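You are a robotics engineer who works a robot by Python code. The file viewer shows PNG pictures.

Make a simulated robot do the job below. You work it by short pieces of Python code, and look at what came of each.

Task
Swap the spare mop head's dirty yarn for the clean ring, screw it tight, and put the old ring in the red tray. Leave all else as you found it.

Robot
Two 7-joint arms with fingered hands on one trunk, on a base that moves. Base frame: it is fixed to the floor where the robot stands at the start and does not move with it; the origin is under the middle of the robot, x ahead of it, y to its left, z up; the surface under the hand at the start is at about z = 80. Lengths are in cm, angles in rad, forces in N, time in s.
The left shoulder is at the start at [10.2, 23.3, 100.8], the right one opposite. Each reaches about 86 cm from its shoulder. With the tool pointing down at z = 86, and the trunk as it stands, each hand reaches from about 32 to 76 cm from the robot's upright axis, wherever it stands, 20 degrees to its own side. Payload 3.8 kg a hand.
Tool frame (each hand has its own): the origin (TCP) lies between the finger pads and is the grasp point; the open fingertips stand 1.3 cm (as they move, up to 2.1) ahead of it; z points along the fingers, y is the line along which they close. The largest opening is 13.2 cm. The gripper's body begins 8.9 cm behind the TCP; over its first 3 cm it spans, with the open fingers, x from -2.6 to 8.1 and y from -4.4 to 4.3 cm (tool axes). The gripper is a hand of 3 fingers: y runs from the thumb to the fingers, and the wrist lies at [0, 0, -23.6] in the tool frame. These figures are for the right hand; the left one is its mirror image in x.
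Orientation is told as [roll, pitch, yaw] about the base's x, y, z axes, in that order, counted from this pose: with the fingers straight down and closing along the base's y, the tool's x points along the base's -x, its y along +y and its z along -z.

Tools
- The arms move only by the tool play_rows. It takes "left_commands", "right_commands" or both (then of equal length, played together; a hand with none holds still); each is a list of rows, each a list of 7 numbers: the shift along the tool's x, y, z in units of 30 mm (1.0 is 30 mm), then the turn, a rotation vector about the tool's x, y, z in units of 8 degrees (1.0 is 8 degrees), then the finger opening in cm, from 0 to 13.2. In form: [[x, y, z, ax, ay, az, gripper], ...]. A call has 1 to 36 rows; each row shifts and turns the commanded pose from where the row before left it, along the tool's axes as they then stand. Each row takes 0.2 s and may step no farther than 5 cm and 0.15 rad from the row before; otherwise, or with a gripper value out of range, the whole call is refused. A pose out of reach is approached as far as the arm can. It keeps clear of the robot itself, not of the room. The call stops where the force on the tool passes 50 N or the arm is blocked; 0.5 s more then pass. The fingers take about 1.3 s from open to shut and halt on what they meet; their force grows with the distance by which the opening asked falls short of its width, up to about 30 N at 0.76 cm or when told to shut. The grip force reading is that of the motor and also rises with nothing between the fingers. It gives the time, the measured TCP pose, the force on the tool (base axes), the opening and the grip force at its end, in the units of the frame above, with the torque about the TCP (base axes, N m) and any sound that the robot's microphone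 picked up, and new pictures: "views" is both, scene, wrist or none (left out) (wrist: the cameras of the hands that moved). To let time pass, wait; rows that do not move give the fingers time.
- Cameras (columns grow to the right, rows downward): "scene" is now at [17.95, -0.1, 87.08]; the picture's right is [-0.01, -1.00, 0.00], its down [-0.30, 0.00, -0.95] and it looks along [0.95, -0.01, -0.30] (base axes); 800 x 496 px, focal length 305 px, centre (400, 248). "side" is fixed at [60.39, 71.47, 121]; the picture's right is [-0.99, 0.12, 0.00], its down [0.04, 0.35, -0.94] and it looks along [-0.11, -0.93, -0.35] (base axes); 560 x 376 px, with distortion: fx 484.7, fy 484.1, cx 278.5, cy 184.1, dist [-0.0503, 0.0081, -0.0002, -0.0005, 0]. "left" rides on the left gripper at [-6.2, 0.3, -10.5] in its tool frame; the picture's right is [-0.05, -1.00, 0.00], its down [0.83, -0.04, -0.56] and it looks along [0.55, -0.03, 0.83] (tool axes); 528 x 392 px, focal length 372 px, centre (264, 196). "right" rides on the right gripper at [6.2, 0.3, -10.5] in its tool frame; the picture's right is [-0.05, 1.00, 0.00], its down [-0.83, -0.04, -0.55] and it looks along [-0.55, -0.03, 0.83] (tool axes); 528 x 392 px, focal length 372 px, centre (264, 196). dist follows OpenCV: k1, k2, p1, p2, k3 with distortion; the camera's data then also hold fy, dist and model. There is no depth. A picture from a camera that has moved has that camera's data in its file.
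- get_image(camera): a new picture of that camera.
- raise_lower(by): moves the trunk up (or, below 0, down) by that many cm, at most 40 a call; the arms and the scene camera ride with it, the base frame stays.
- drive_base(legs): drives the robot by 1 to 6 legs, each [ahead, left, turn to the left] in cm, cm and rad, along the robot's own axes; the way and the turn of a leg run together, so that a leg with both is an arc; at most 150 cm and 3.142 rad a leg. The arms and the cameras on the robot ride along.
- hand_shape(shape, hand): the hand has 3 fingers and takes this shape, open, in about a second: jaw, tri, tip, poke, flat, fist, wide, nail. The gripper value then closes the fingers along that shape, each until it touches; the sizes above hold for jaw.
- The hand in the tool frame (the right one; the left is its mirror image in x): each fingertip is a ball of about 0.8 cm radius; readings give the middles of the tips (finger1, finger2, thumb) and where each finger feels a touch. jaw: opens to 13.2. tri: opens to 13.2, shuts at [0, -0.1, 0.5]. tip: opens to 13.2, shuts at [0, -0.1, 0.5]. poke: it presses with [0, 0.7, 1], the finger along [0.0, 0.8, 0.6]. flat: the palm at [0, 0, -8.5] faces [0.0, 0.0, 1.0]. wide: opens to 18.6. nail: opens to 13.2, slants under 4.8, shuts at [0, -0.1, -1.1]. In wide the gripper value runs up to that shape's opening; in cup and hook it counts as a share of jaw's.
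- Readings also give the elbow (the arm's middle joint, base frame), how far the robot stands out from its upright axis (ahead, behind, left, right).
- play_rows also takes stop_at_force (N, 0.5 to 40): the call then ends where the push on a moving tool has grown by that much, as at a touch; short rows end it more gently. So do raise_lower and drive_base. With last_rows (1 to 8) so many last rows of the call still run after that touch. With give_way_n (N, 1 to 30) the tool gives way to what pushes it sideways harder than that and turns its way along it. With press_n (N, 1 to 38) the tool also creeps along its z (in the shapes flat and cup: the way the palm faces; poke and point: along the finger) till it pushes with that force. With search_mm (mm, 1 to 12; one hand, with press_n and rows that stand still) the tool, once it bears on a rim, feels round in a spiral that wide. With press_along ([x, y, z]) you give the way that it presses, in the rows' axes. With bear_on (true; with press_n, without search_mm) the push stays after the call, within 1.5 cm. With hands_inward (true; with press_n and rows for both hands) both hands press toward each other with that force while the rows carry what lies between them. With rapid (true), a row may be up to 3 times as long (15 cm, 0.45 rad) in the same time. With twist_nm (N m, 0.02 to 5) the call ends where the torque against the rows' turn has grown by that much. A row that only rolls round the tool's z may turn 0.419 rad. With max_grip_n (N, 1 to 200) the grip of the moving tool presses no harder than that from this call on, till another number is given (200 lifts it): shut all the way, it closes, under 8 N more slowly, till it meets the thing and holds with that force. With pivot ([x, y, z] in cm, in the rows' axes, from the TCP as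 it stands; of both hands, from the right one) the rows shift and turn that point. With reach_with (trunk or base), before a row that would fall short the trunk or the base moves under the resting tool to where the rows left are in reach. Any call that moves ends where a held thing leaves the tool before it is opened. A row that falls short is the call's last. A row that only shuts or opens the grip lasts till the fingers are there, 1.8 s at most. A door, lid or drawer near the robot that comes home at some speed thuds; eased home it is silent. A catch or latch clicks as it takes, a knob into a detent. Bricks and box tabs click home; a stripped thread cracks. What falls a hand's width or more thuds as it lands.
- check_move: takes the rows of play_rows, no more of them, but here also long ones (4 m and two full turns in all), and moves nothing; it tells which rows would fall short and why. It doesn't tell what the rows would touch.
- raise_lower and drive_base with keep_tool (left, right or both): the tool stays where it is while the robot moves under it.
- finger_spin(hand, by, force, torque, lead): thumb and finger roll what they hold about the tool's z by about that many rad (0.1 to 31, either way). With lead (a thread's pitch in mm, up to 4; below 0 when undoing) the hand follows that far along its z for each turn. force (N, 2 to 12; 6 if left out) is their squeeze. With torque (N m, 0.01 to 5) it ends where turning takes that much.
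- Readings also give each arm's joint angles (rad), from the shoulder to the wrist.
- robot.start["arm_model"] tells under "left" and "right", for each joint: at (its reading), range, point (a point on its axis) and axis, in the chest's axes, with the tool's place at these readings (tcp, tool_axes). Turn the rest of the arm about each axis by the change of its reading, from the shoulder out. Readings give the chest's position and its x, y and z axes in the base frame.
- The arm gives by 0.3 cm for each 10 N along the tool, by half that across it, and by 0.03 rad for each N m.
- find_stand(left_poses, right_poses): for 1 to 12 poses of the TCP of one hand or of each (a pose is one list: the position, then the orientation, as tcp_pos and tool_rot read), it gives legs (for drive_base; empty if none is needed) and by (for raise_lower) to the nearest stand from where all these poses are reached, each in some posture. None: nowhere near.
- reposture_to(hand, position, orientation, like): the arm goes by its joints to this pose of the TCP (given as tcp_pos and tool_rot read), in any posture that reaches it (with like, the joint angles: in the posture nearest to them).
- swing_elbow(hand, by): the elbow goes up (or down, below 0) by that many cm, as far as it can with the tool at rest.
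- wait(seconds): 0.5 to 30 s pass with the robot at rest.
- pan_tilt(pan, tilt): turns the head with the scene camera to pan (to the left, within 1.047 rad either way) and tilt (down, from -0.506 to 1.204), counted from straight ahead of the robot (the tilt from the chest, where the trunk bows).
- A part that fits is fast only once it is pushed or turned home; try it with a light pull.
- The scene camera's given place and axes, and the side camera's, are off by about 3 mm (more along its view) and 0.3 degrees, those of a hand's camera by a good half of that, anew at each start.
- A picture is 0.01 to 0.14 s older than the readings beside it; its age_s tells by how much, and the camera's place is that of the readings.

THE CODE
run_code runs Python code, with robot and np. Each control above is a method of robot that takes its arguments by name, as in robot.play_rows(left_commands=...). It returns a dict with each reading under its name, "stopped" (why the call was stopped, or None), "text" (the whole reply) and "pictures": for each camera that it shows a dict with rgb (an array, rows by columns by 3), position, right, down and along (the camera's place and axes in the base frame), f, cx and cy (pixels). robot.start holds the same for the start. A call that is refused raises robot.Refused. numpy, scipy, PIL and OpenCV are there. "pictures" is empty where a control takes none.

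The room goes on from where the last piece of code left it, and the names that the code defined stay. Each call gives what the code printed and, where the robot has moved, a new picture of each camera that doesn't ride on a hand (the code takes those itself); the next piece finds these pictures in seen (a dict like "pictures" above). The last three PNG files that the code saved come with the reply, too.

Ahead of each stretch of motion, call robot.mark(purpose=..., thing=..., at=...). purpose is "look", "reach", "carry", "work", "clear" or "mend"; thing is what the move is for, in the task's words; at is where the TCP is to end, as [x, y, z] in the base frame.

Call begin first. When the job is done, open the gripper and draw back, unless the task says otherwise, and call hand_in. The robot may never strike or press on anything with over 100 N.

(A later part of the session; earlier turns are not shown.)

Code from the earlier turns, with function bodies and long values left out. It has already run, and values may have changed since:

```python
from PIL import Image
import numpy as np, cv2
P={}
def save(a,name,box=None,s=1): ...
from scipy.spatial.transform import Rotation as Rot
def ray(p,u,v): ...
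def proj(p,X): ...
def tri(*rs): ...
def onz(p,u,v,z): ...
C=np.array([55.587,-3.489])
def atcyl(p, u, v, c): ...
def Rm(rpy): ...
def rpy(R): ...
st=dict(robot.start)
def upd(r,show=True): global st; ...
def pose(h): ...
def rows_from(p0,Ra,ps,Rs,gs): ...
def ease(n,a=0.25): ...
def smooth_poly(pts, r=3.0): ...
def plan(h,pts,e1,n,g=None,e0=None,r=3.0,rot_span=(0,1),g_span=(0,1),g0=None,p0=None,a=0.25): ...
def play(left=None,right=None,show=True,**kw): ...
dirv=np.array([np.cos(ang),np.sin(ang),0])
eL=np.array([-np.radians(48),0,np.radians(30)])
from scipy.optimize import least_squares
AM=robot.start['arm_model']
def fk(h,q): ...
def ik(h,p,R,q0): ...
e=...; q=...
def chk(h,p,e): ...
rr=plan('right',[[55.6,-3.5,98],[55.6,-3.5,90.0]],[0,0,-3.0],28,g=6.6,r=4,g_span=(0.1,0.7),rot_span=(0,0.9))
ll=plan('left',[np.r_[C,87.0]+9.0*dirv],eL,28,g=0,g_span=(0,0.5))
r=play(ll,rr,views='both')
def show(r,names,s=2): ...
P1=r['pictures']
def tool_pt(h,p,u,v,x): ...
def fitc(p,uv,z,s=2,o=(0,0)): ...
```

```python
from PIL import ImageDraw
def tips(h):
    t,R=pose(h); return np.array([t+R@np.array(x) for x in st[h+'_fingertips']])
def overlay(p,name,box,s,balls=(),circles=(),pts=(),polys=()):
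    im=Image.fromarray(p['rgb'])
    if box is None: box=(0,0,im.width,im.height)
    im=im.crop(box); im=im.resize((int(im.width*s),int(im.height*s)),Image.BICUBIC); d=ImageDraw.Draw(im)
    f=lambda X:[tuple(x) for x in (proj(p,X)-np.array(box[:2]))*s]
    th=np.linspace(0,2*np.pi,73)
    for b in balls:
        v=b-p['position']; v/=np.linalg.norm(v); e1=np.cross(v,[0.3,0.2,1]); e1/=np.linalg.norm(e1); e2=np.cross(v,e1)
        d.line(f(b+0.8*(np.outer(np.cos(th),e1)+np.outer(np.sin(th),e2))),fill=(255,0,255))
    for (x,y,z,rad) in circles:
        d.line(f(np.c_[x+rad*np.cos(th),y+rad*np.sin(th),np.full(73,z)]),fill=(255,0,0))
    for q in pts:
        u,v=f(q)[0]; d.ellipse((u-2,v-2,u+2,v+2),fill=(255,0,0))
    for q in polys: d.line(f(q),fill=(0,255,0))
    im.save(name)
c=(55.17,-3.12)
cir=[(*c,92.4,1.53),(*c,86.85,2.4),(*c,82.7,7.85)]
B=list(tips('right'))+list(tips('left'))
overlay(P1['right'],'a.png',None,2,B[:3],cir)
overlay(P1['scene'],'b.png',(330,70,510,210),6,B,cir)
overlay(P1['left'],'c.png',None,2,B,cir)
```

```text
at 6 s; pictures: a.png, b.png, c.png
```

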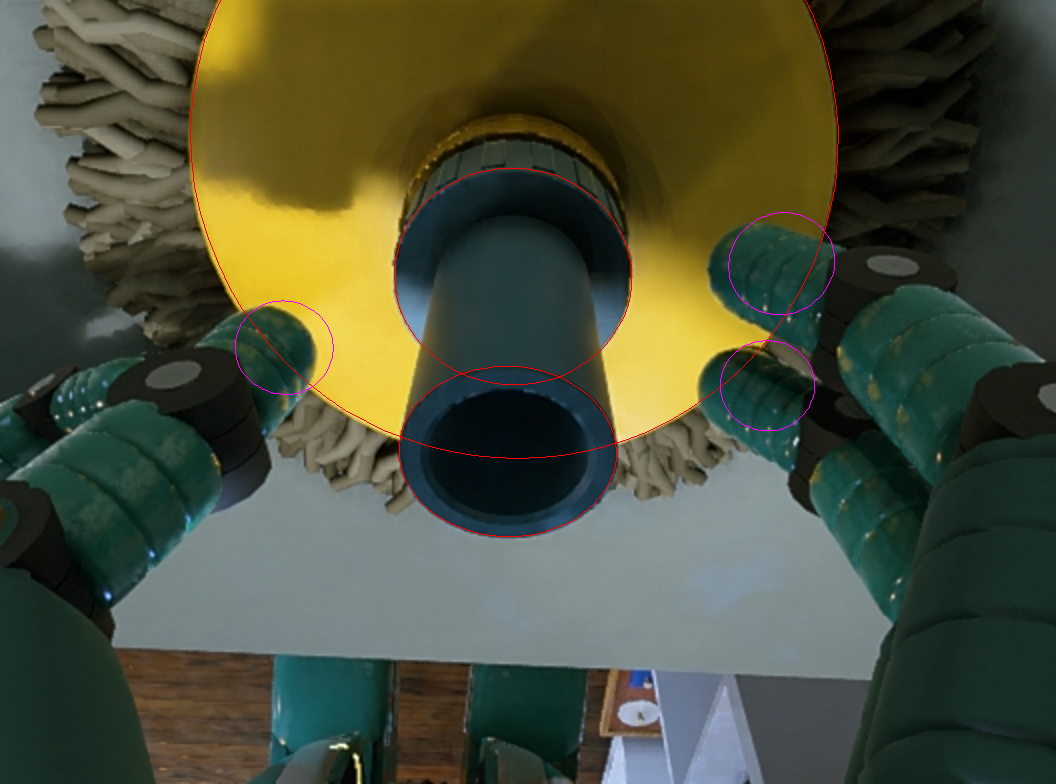

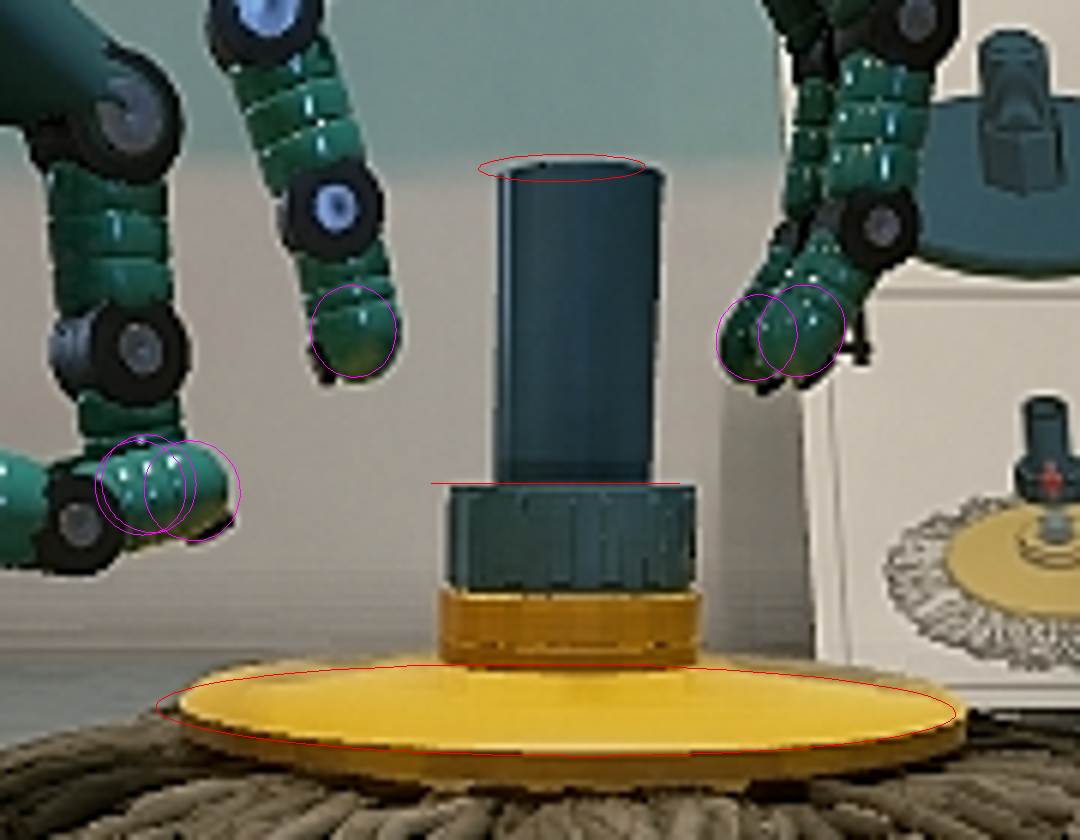

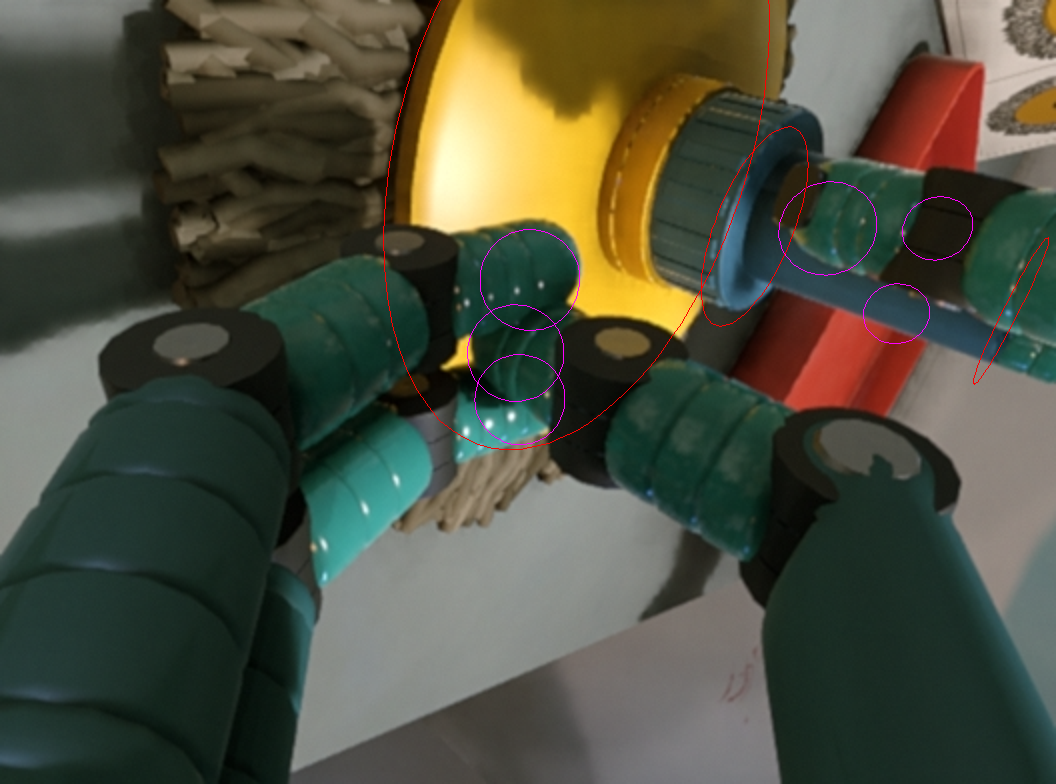

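```python
CORR={'right':(0.33,-0.12),'left':(0.0,0.14)}
def cor(p,h):
    q=dict(p); a,b=CORR[h]; q['position']=np.array(p['position'])+a*np.array(p['right'])+b*np.array(p['down']); return q
C=np.array([55.43,-3.48])
rr=plan('right',[np.r_[C,86.45]],[0,0,-3.0],6,g=5.8)
ll=plan('left',[np.r_[C,84.6]+8.7*dirv],eL,6,g=0)
rr+= [[0,0,0,0,0,0,0]]; ll+=[[0,0,0,0,0,0,0]]
robot.mark(purpose='reach',thing="mop head's screw socket",at=[55.43,-3.48,86.45])
r=play(ll,rr,views='both')
show(r,['left','right'])
save(r['pictures']['scene']['rgb'],'a.png',(290,45,550,245),4)
```

```text
time: 8.7
left_tcp_pos: [50.99, 4.12, 84.64]
left_tool_rot: [-0.835, 0.001, 0.522]
left_force: [0.5, -0.5, 0.0]
left_moment: [0.01, -0.01, -0.04]
left_opening: 0.03
left_grasp_force: 29.7
left_shape: jaw
left_fingertips: [[-1.17, -0.03, 0.31], [1.15, 0.02, 0.32], [0.02, 0.14, 0.02]]
left_joint angles: [1.787, 1.349, -1.143, 2.238, -1.84, 0.738, 0.4]
left_elbow: [31.87, 47.5, 101.56]
right_tcp_pos: [55.44, -3.46, 86.38]
right_tool_rot: [-0.004, 0.007, -3.001]
right_force: [0.4, -0.1, -0.4]
right_moment: [-0.04, 0.0, -0.05]
right_opening: 3.85
right_grasp_force: 24.9
right_shape: jaw
right_fingertips: [[1.2, 2.49, 0.5], [-1.19, 2.69, 0.48], [0.04, -3.03, 0.34]]
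right_touch: [[0.92, 2.04, 0.5], [-0.74, 2.15, 0.53], [0.02, -2.42, 0.33]]
right_joint angles: [2.381, 0.812, -1.559, 1.468, 1.892, -1.496, 2.571]
right_elbow: [40.35, -29.48, 111.01]
left joints allow a turn about the tool's z of: [3.491, -2.618]
right joints allow a turn about the tool's z of: [0.524, -5.585]
trunk travel left (down, up): [-30.0, 18.2]
robot x, y, heading: [-0.06, 0.3, -0.002]
stands out: [64.3, 28.9, 53.9, 36.5]
chest position: [5.56, 0.06, 100.5]
chest axes: [[0.8446, 0.0, -0.5354], [0.0, 1.0, 0.0], [0.5354, 0.0001, 0.8446]]
head pan, tilt: [-0.01, 0.309]
at 9 s; pictures: scene, side, left.png, right.png, a.png
```

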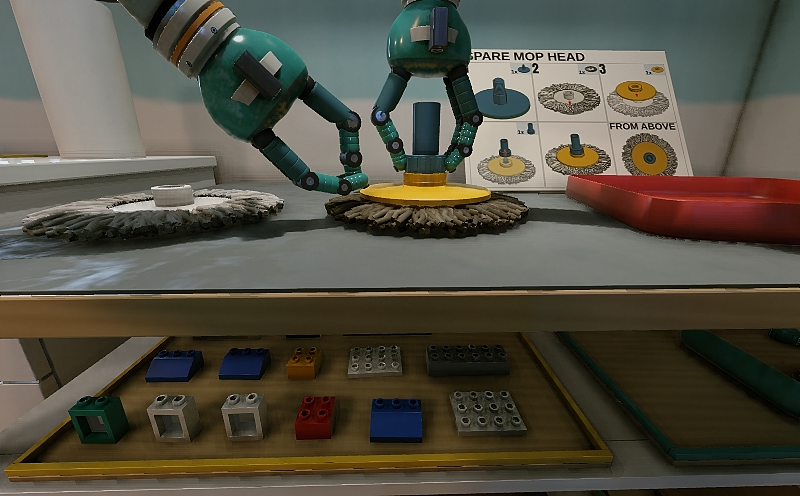

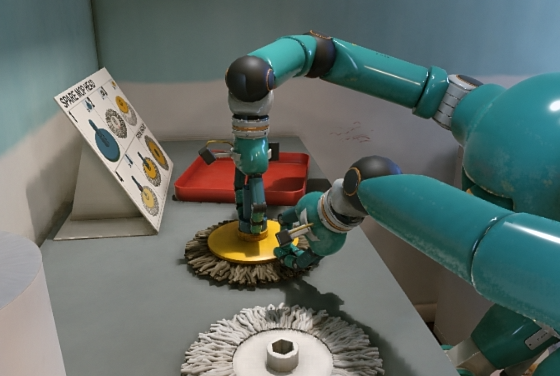

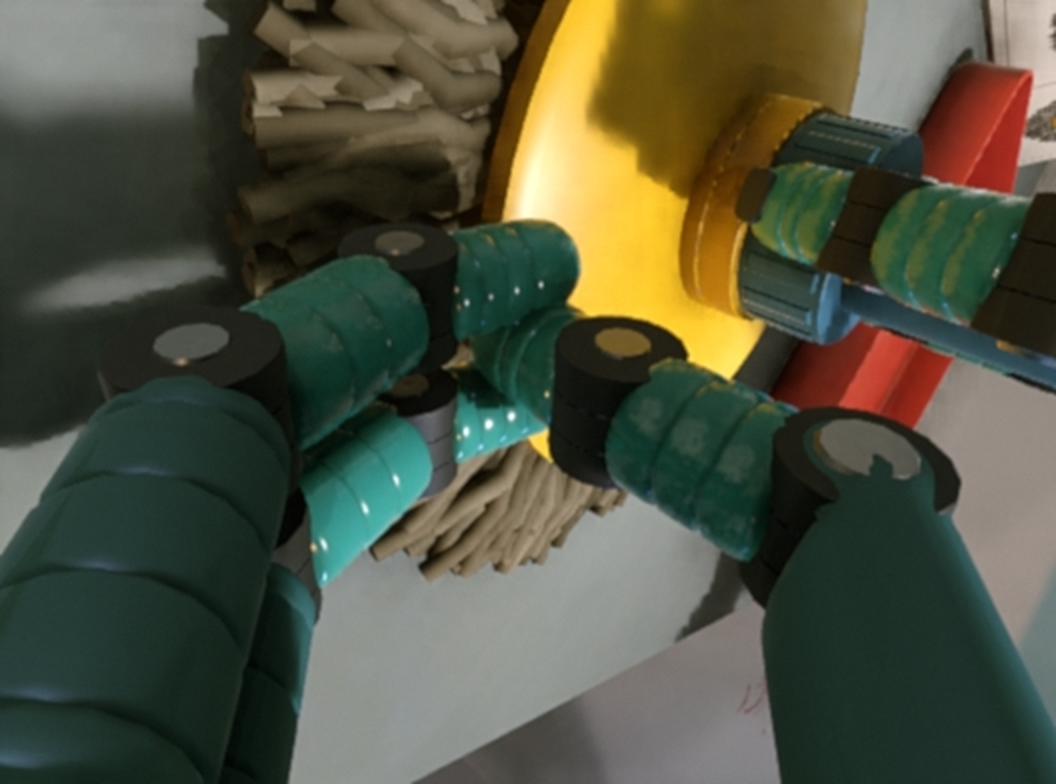

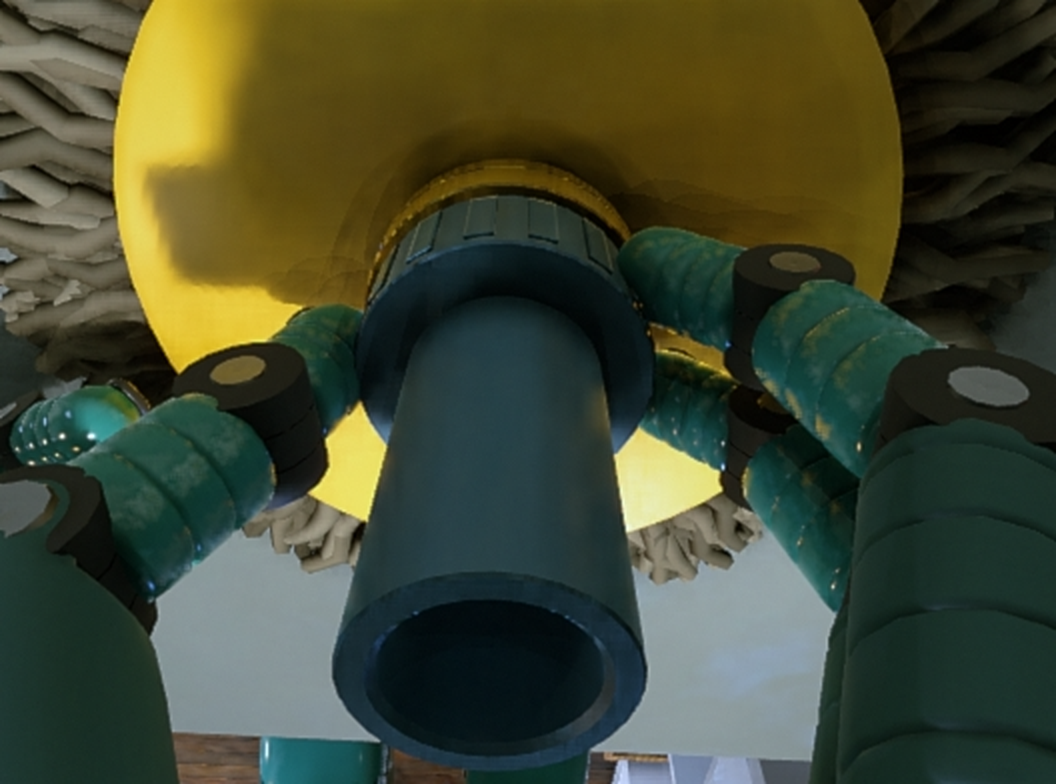

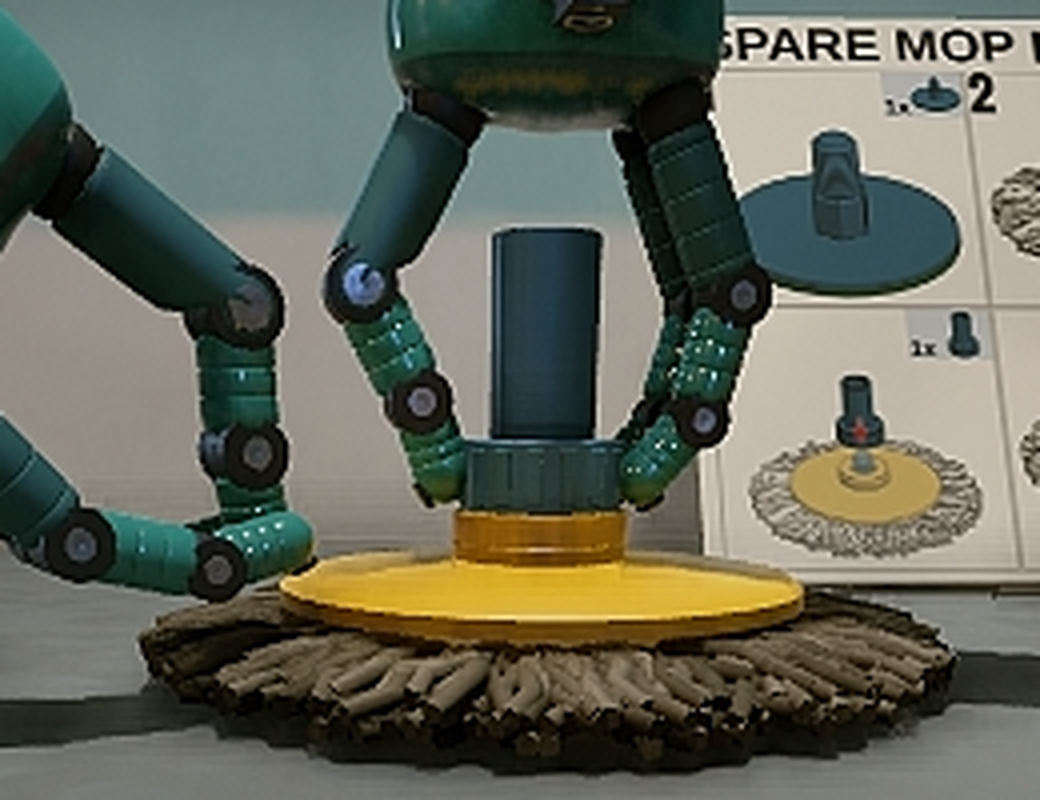

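```python
P2=r['pictures']
pr=cor(P2['right'],'right')
for z in (92.3,92.4):
    print(z,fitc(pr,[(332,668),(647,672),(490,572),(492,770),(375,745),(606,745),(378,600),(603,603)],z))
print(fitc(pr,[(357,355),(655,370),(510,240),(390,285),(620,290),(385,442),(616,448)],86.85))
pL,RL=pose('left')
dn=RL.T@np.array([0,0,-1.])
d=RL.T@(-0.85*dirv)/3
robot.mark(purpose='work',thing='mop head (hold it down)',at=[51.4,3.4,83.6])
r=play([[*d,0,0,0,0]]+[[0]*7]*5,None,press_n=10,press_along=[float(x) for x in dn],bear_on=True,views='both')
show(r,['left'])
save(r['pictures']['scene']['rgb'],'a.png',(290,45,550,245),4)
```

```text
92.3 (array([54.966, -3.46 ]), np.float64(1.611), np.float64(0.062))
92.4 (array([55.108, -3.457]), np.float64(1.577), np.float64(0.061))
(array([55.158, -3.432]), np.float64(2.377), np.float64(0.042))
time: 10.0
left_tcp_pos: [51.45, 3.58, 83.65]
left_tool_rot: [-0.845, -0.004, 0.521]
left_force: [-1.8, 2.6, 9.4]
left_mean force: [-0.62, 1.49, 5.56]
left_still pressing with: 10
left_moment: [-0.03, 0.03, -0.04]
left_opening: 0.03
left_grasp_force: 30.1
left_shape: jaw
left_fingertips: [[-1.22, 0.0, 0.18], [1.16, -0.04, 0.2], [0.02, 0.14, 0.02]]
left_touch: [[-1.14, 2.33, -0.27], [1.22, 2.15, -0.21], -]
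left_joint angles: [1.763, 1.316, -1.15, 2.222, -1.894, 0.728, 0.417]
left_elbow: [32.63, 46.94, 100.59]
right_tcp_pos: [55.41, -3.46, 86.41]
right_tool_rot: [0.0, 0.007, -3.002]
right_force: [1.4, -0.3, 0.2]
right_mean force: [0.06, -0.03, 0.05]
right_moment: [-0.07, 0.0, -0.03]
right_opening: 3.91
right_grasp_force: 21.2
right_shape: jaw
right_fingertips: [[1.2, 2.49, 0.5], [-1.19, 2.69, 0.48], [0.03, -2.86, 0.33]]
right_touch: [[0.87, 1.99, 0.52], [-0.88, 2.18, 0.55], [-0.07, -2.37, 0.37]]
right_joint angles: [2.381, 0.81, -1.56, 1.466, 1.892, -1.497, 2.571]
right_elbow: [40.35, -29.48, 111.01]
left joints allow a turn about the tool's z of: [4.538, -3.316]
trunk travel left (down, up): [-30.0, 18.2]
robot x, y, heading: [-0.06, 0.3, -0.002]
stands out: [64.2, 28.9, 53.4, 36.4]
chest position: [5.29, -0.04, 100.32]
chest axes: [[0.845, 0.0, -0.5348], [-0.0001, 1.0, -0.0002], [0.5348, 0.0002, 0.845]]
head pan, tilt: [-0.01, 0.309]
at 10 s; pictures: scene, side, left.png, a.png
```

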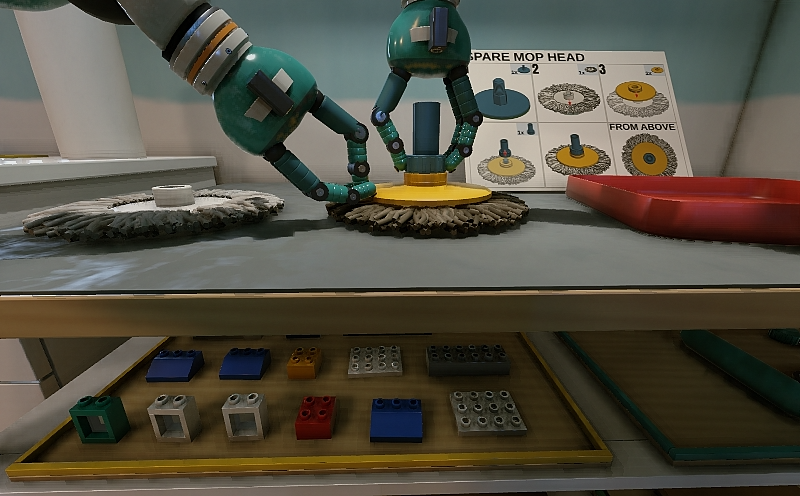

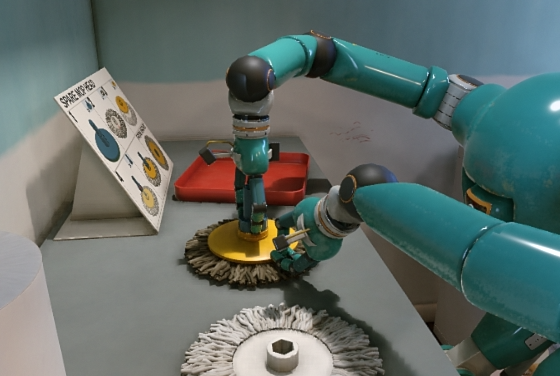

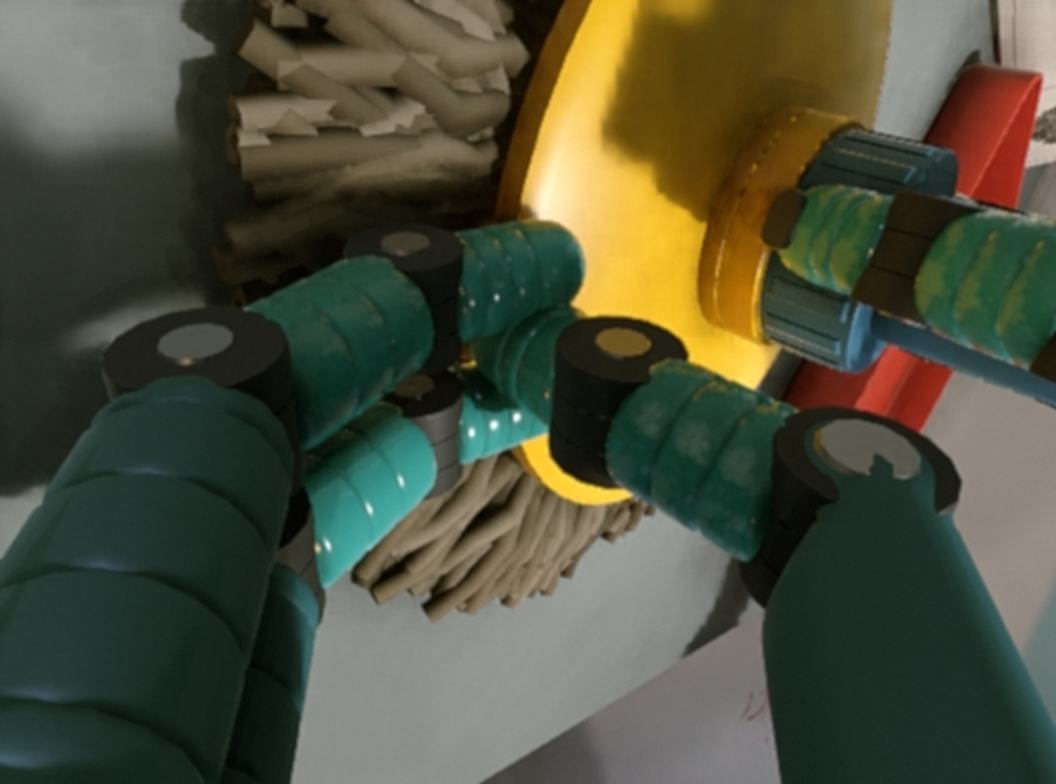

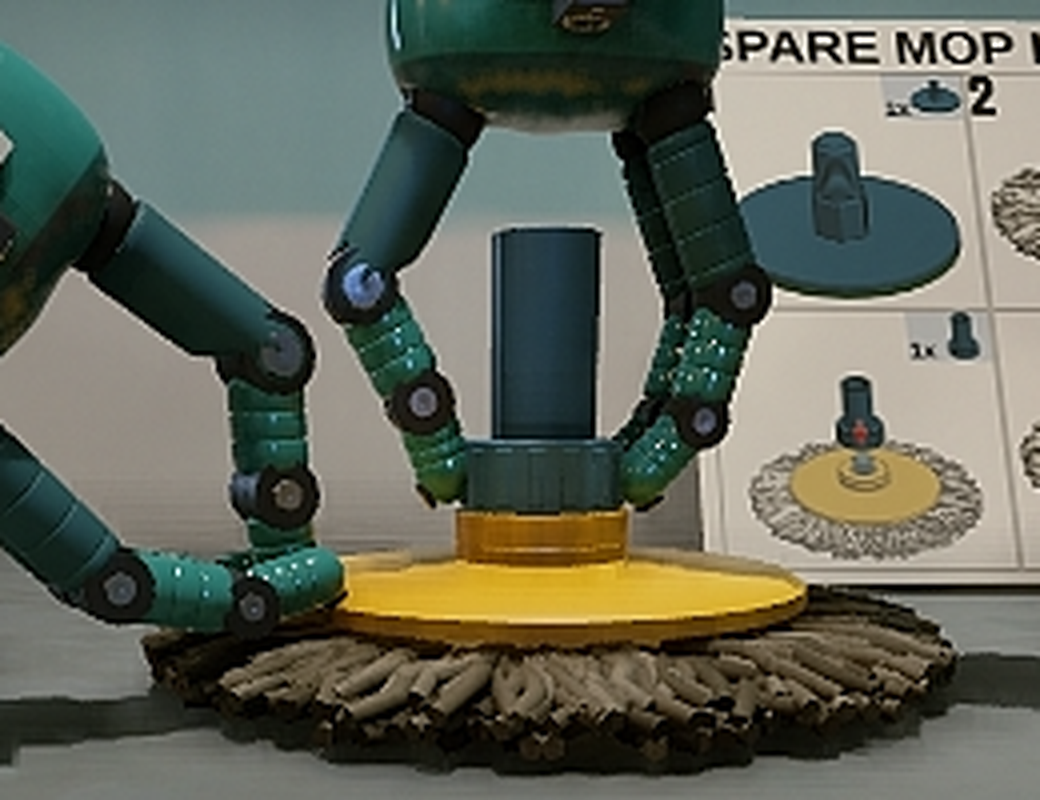

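```python
def brief(h='right'):
    print(round(st['time'],1),h,'pos',st[h+'_tcp_pos'],'rot',st[h+'_tool_rot'],'F',st[h+'_force'],'M',st[h+'_moment'],'open',st[h+'_opening'],st[h+'_grasp_force'],'j7',st[h+'_joint angles'][6],'stop:',st.get('stopped'))
def snd(r):
    for l in r['text'].split('\n'):
        if 'sound' in l.lower() or 'heard' in l.lower(): print(l)
U=np.radians(8)
PIV=[-0.2,-0.07,0]
robot.mark(purpose='work',thing="mop head's screw socket (unscrew)",at=[55.2,-3.4,86.7])
for i in range(5):
    r=play(None,[[0,0,0,0,0,-0.03/U,0]]*2,pivot=PIV,twist_nm=0.6,show=False,views='both' if i==4 else 'none')
    brief('right');brief('left');snd(r)
    if abs(st['right_moment'][2])>1.0: break
print(r['text'])
show(r,['right'])
save(r['pictures']['scene']['rgb'],'a.png',(290,45,550,245),4)
```

```text
10.8 right pos [55.58, -3.47, 86.42] rot [0.001, 0.002, -2.952] F [3.6, 0.8, -0.7] M [-0.07, -0.04, -0.3] open 3.89 30.4 j7 2.517 stop: None
10.8 left pos [51.37, 3.51, 83.64] rot [-0.845, -0.004, 0.521] F [-3.3, 2.5, 9.9] M [0.0, -0.03, 0.01] open 0.03 30.1 j7 0.421 stop: None
11.5 right pos [55.61, -3.48, 86.44] rot [0.0, 0.008, -2.894] F [4.7, 1.7, 0.4] M [-0.11, -0.03, -0.39] open 3.92 30.0 j7 2.466 stop: None
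11.5 left pos [51.35, 3.51, 83.61] rot [-0.842, -0.004, 0.521] F [-3.1, 2.1, 9.3] M [0.07, 0.02, 0.01] open 0.03 30.2 j7 0.421 stop: None
12.2 right pos [55.66, -3.55, 86.48] rot [0.007, 0.005, -2.836] F [3.6, 1.8, 0.1] M [-0.12, -0.03, -0.38] open 3.92 30.3 j7 2.405 stop: None
12.2 left pos [51.39, 3.56, 83.65] rot [-0.842, -0.004, 0.521] F [-4.9, 0.7, 8.1] M [0.04, 0.0, 0.03] open 0.03 30.3 j7 0.422 stop: None
12.9 right pos [55.65, -3.57, 86.49] rot [0.003, 0.005, -2.774] F [5.1, -0.1, -0.2] M [-0.19, -0.05, -0.34] open 3.92 29.8 j7 2.344 stop: None
12.9 left pos [51.42, 3.55, 83.65] rot [-0.842, -0.004, 0.521] F [-4.6, 3.8, 9.6] M [0.08, -0.01, 0.04] open 0.03 29.7 j7 0.421 stop: None
13.4 right pos [55.64, -3.57, 86.47] rot [0.003, 0.009, -2.721] F [5.0, -0.2, -0.3] M [-0.2, -0.14, -0.34] open 3.92 29.9 j7 2.293 stop: None
13.4 left pos [51.43, 3.55, 83.65] rot [-0.842, -0.004, 0.521] F [-4.2, 2.9, 8.4] M [0.06, 0.02, 0.06] open 0.03 29.7 j7 0.419 stop: None
time: 13.4
left_tcp_pos: [51.43, 3.55, 83.65]
left_tool_rot: [-0.842, -0.004, 0.521]
left_force: [-4.2, 2.9, 8.4]
left_still pressing with: 10
left_moment: [0.06, 0.02, 0.06]
left_opening: 0.03
left_grasp_force: 29.7
left_shape: jaw
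left_fingertips: [[-1.2, -0.08, 0.3], [1.16, -0.04, 0.2], [0.02, 0.14, 0.02]]
left_touch: [[-1.18, 2.26, -0.24], [1.03, 2.13, -0.29], -]
left_joint angles: [1.761, 1.316, -1.15, 2.224, -1.897, 0.726, 0.419]
left_elbow: [32.63, 46.94, 100.59]
right_tcp_pos: [55.64, -3.57, 86.47]
right_tool_rot: [0.003, 0.009, -2.721]
right_force: [5.0, -0.2, -0.3]
right_moment: [-0.2, -0.14, -0.34]
right_opening: 3.92
right_grasp_force: 29.9
right_shape: jaw
right_fingertips: [[1.2, 2.49, 0.5], [-1.24, 2.61, 0.49], [0.03, -2.86, 0.33]]
right_touch: [[0.91, 2.06, 0.56], [-0.93, 2.17, 0.51], [0.02, -2.47, 0.35]]
right_joint angles: [2.36, 0.803, -1.524, 1.457, 1.868, -1.522, 2.293]
right_elbow: [40.59, -29.54, 110.46]
right joints allow a turn about the tool's z of: [0.698, -5.236]
trunk travel left (down, up): [-30.0, 18.2]
robot x, y, heading: [-0.06, 0.3, -0.002]
stands out: [64.1, 28.9, 53.4, 36.2]
chest position: [5.31, -0.05, 100.32]
chest axes: [[0.8449, -0.0001, -0.5349], [0.0, 1.0, -0.0001], [0.5349, 0.0001, 0.8449]]
head pan, tilt: [-0.01, 0.309]
at 13 s; pictures: scene, side, right.png, a.png
```

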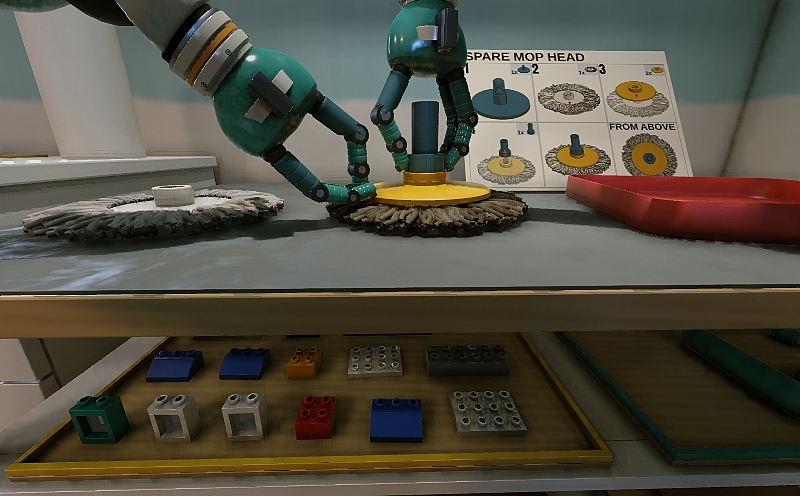

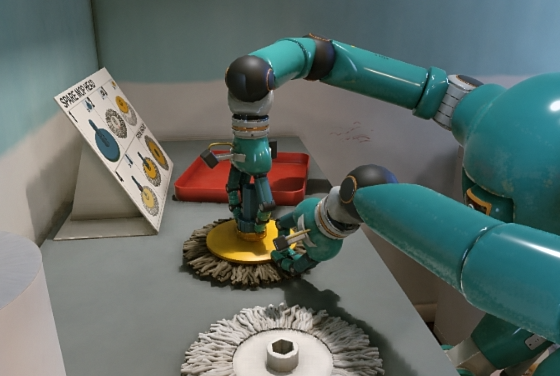

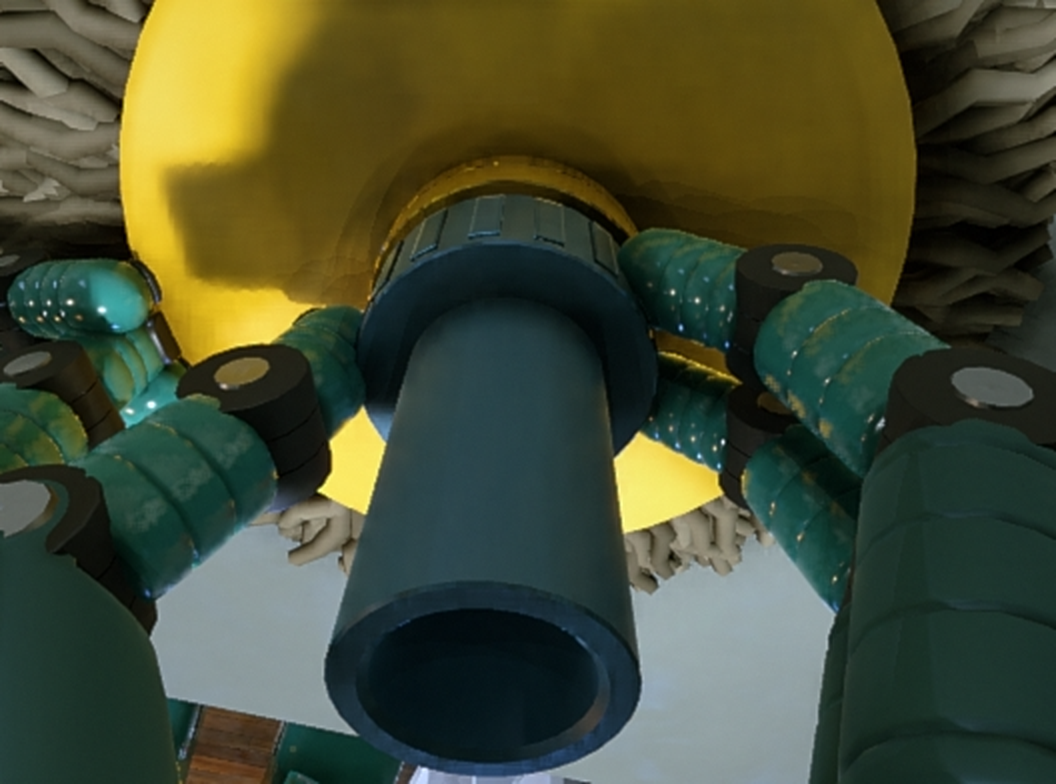

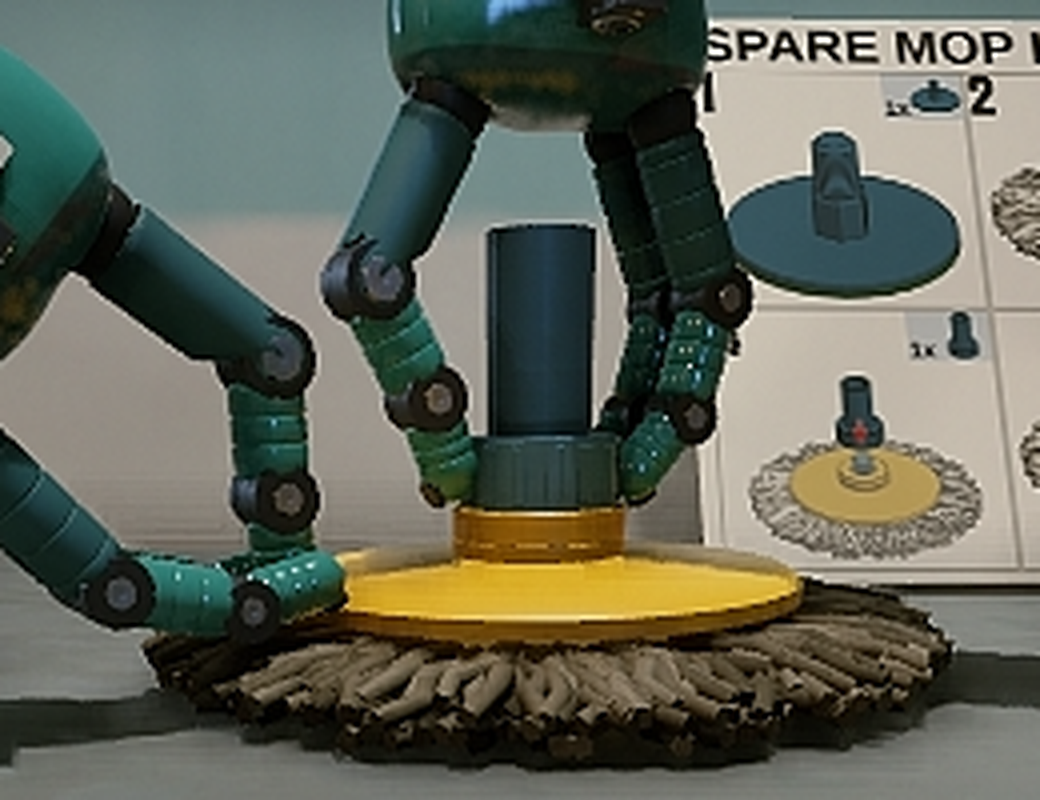

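```python
P3=r['pictures']
def unwrap(p,c,z,r0=8.3,r1=11.8,n=1440,m=60):
    th=np.linspace(0,2*np.pi,n,endpoint=False); rr_=np.linspace(r0,r1,m)
    T,Q=np.meshgrid(th,rr_)
    X=np.c_[c[0]+(Q*np.cos(T)).ravel(),c[1]+(Q*np.sin(T)).ravel(),np.full(T.size,z)]
    uv=proj(p,X).reshape(m,n,2).astype(np.float32)-0.5
    return cv2.remap(p['rgb'],uv[...,0],uv[...,1],cv2.INTER_CUBIC)
ims=[unwrap(cor(P1['right'],'right'),(55.25,-3.44),81.8),unwrap(cor(P2['right'],'right'),(55.2,-3.44),81.8),unwrap(cor(P3['right'],'right'),(55.4,-3.45),81.8),
 unwrap(P['side'],(55.6,-3.5),81.8),unwrap(P2['side'],(55.6,-3.5),81.8),unwrap(P3['side'],(55.7,-3.5),81.8),
 unwrap(P['scene'],(55.6,-3.5),81.8),unwrap(P2['scene'],(55.6,-3.5),81.8),unwrap(P3['scene'],(55.7,-3.5),81.8)]
save(np.clip(np.vstack(ims).astype(float)*1.6,0,255).astype(np.uint8),'a.png')
save(np.vstack([x['side']['rgb'][215:295,175:330] for x in (P,P2,P3)]),'b.png',None,5)
```

```text
Traceback (most recent call last):
  File "code13", line 10, in <module>
    unwrap(P['side'],(55.6,-3.5),81.8),unwrap(P2['side'],(55.6,-3.5),81.8),unwrap(P3['side'],(55.7,-3.5),81.8),
                                              ~~^^^^^^^^
KeyError: 'side'
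at 13 s; pictures: none, as the robot has not moved
```

```python
D3=seen['side']
ims=[unwrap(cor(P1['right'],'right'),(55.25,-3.44),81.8),unwrap(cor(P2['right'],'right'),(55.2,-3.44),81.8),unwrap(cor(P3['right'],'right'),(55.4,-3.45),81.8),
 unwrap(P['side'],(55.6,-3.5),81.8),unwrap(D3,(55.7,-3.5),81.8),
 unwrap(P['scene'],(55.6,-3.5),81.8),unwrap(P2['scene'],(55.6,-3.5),81.8),unwrap(P3['scene'],(55.7,-3.5),81.8)]
save(np.clip(np.vstack(ims).astype(float)*1.6,0,255).astype(np.uint8),'a.png')
save(np.vstack([x['rgb'][215:295,175:330] for x in (P['side'],D3)]),'b.png',None,6)
def xc(a,b,lo,hi,mx=120):
    f=lambda x:(lambda g:cv2.GaussianBlur(g,(0,0),1)-cv2.GaussianBlur(g,(0,0),8))(x.astype(np.float32).mean(2))
    a,b=f(a),f(b); A=a[:,lo*4:hi*4]; out=[]
    for s in range(-mx,mx+1):
        Bm=np.roll(b,-s,1)[:,lo*4:hi*4]; out.append((A*Bm).sum()/np.sqrt((A*A).sum()*(Bm*Bm).sum()+1e-9))
    k=int(np.argmax(out)); return (k-mx)/4,round(float(out[k]),2)
print(xc(ims[3],ims[4],0,70),xc(ims[5],ims[6],160,230),xc(ims[6],ims[7],160,230),xc(ims[1],ims[2],50,95),xc(ims[1],ims[2],275,310))
```

```text
(2.0, 0.72) (0.0, 0.89) (3.5, 0.47) (16.25, 0.4) (16.5, 0.27)
at 13 s; pictures: a.png, b.png
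```

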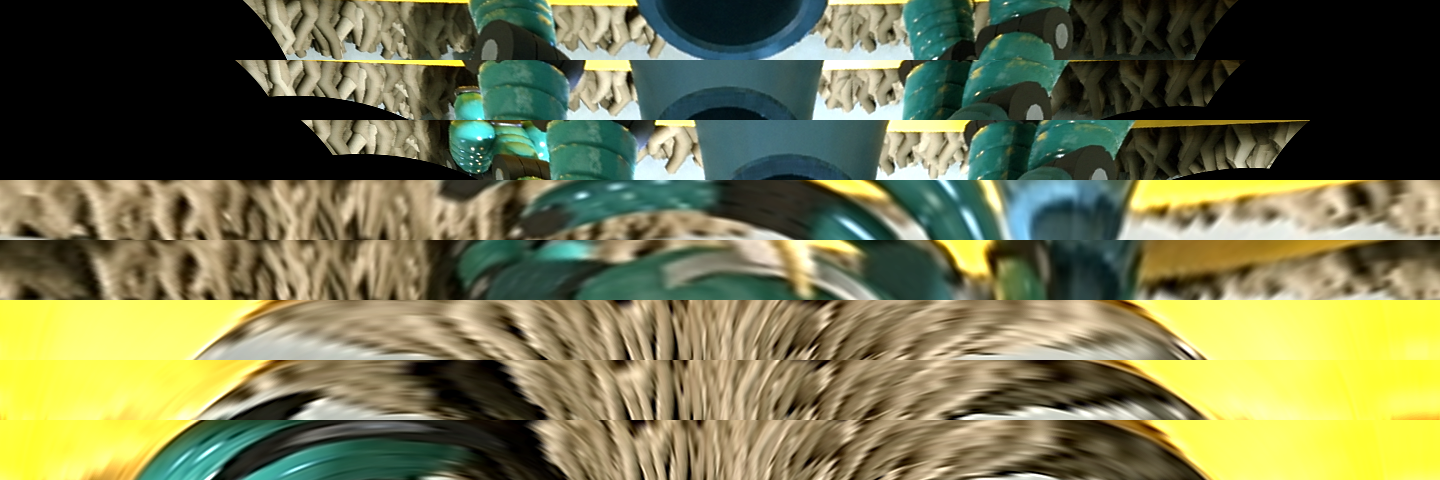

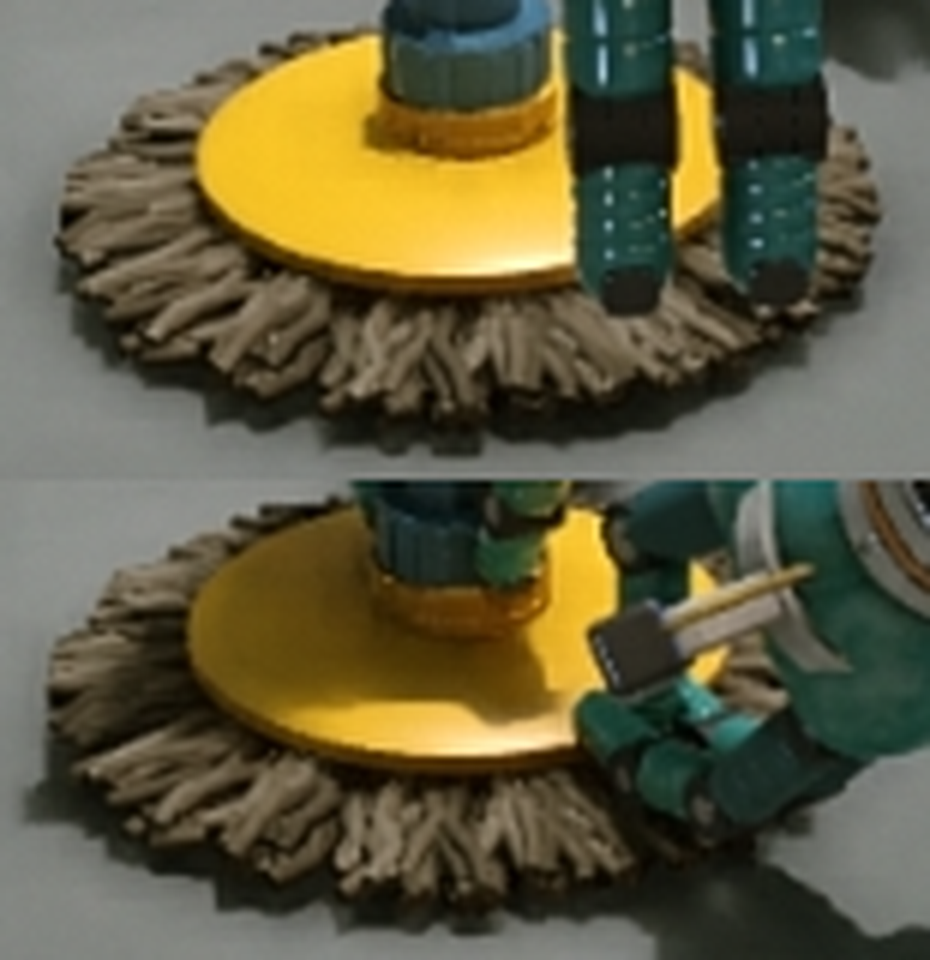

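```python
def turn(a,n,g=0,dz=0,ez=0.2):
    u=np.diff(np.r_[0,ease(n,ez)]) if ez else np.ones(n)/n
    return [[0,0,-dz*x/3,0,0,-a*x/U,g] for x in u]
LOG=[]
def log(): LOG.append((st['time'],st['right_tool_rot'][2],st['right_tcp_pos'][2],st['right_force'][2],st['right_moment'][2]))
r=play(None,turn(1.0,8,ez=0),pivot=PIV,twist_nm=0.5,press_n=3,show=False,views='both')
brief('right');brief('left');snd(r);log()
P4=r['pictures']
show(r,['right'])
save(r['pictures']['scene']['rgb'],'a.png',(290,45,550,245),4)
print(xc(unwrap(P3['scene'],(55.7,-3.5),81.8),unwrap(P4['scene'],(55.7,-3.5),81.8),160,230))
```

```text
15.5 right pos [55.54, -3.33, 86.4] rot [0.012, -0.002, -1.699] F [3.6, -3.4, 4.0] M [-0.06, -0.07, -0.06] open 3.98 29.7 j7 1.302 stop: None
15.5 left pos [51.33, 3.62, 83.5] rot [-0.842, -0.004, 0.521] F [-3.2, 2.9, 9.0] M [0.02, 0.0, -0.04] open 0.03 30.4 j7 0.417 stop: None
(-0.25, 0.81)
at 16 s; pictures: scene, side, right.png, a.png
```

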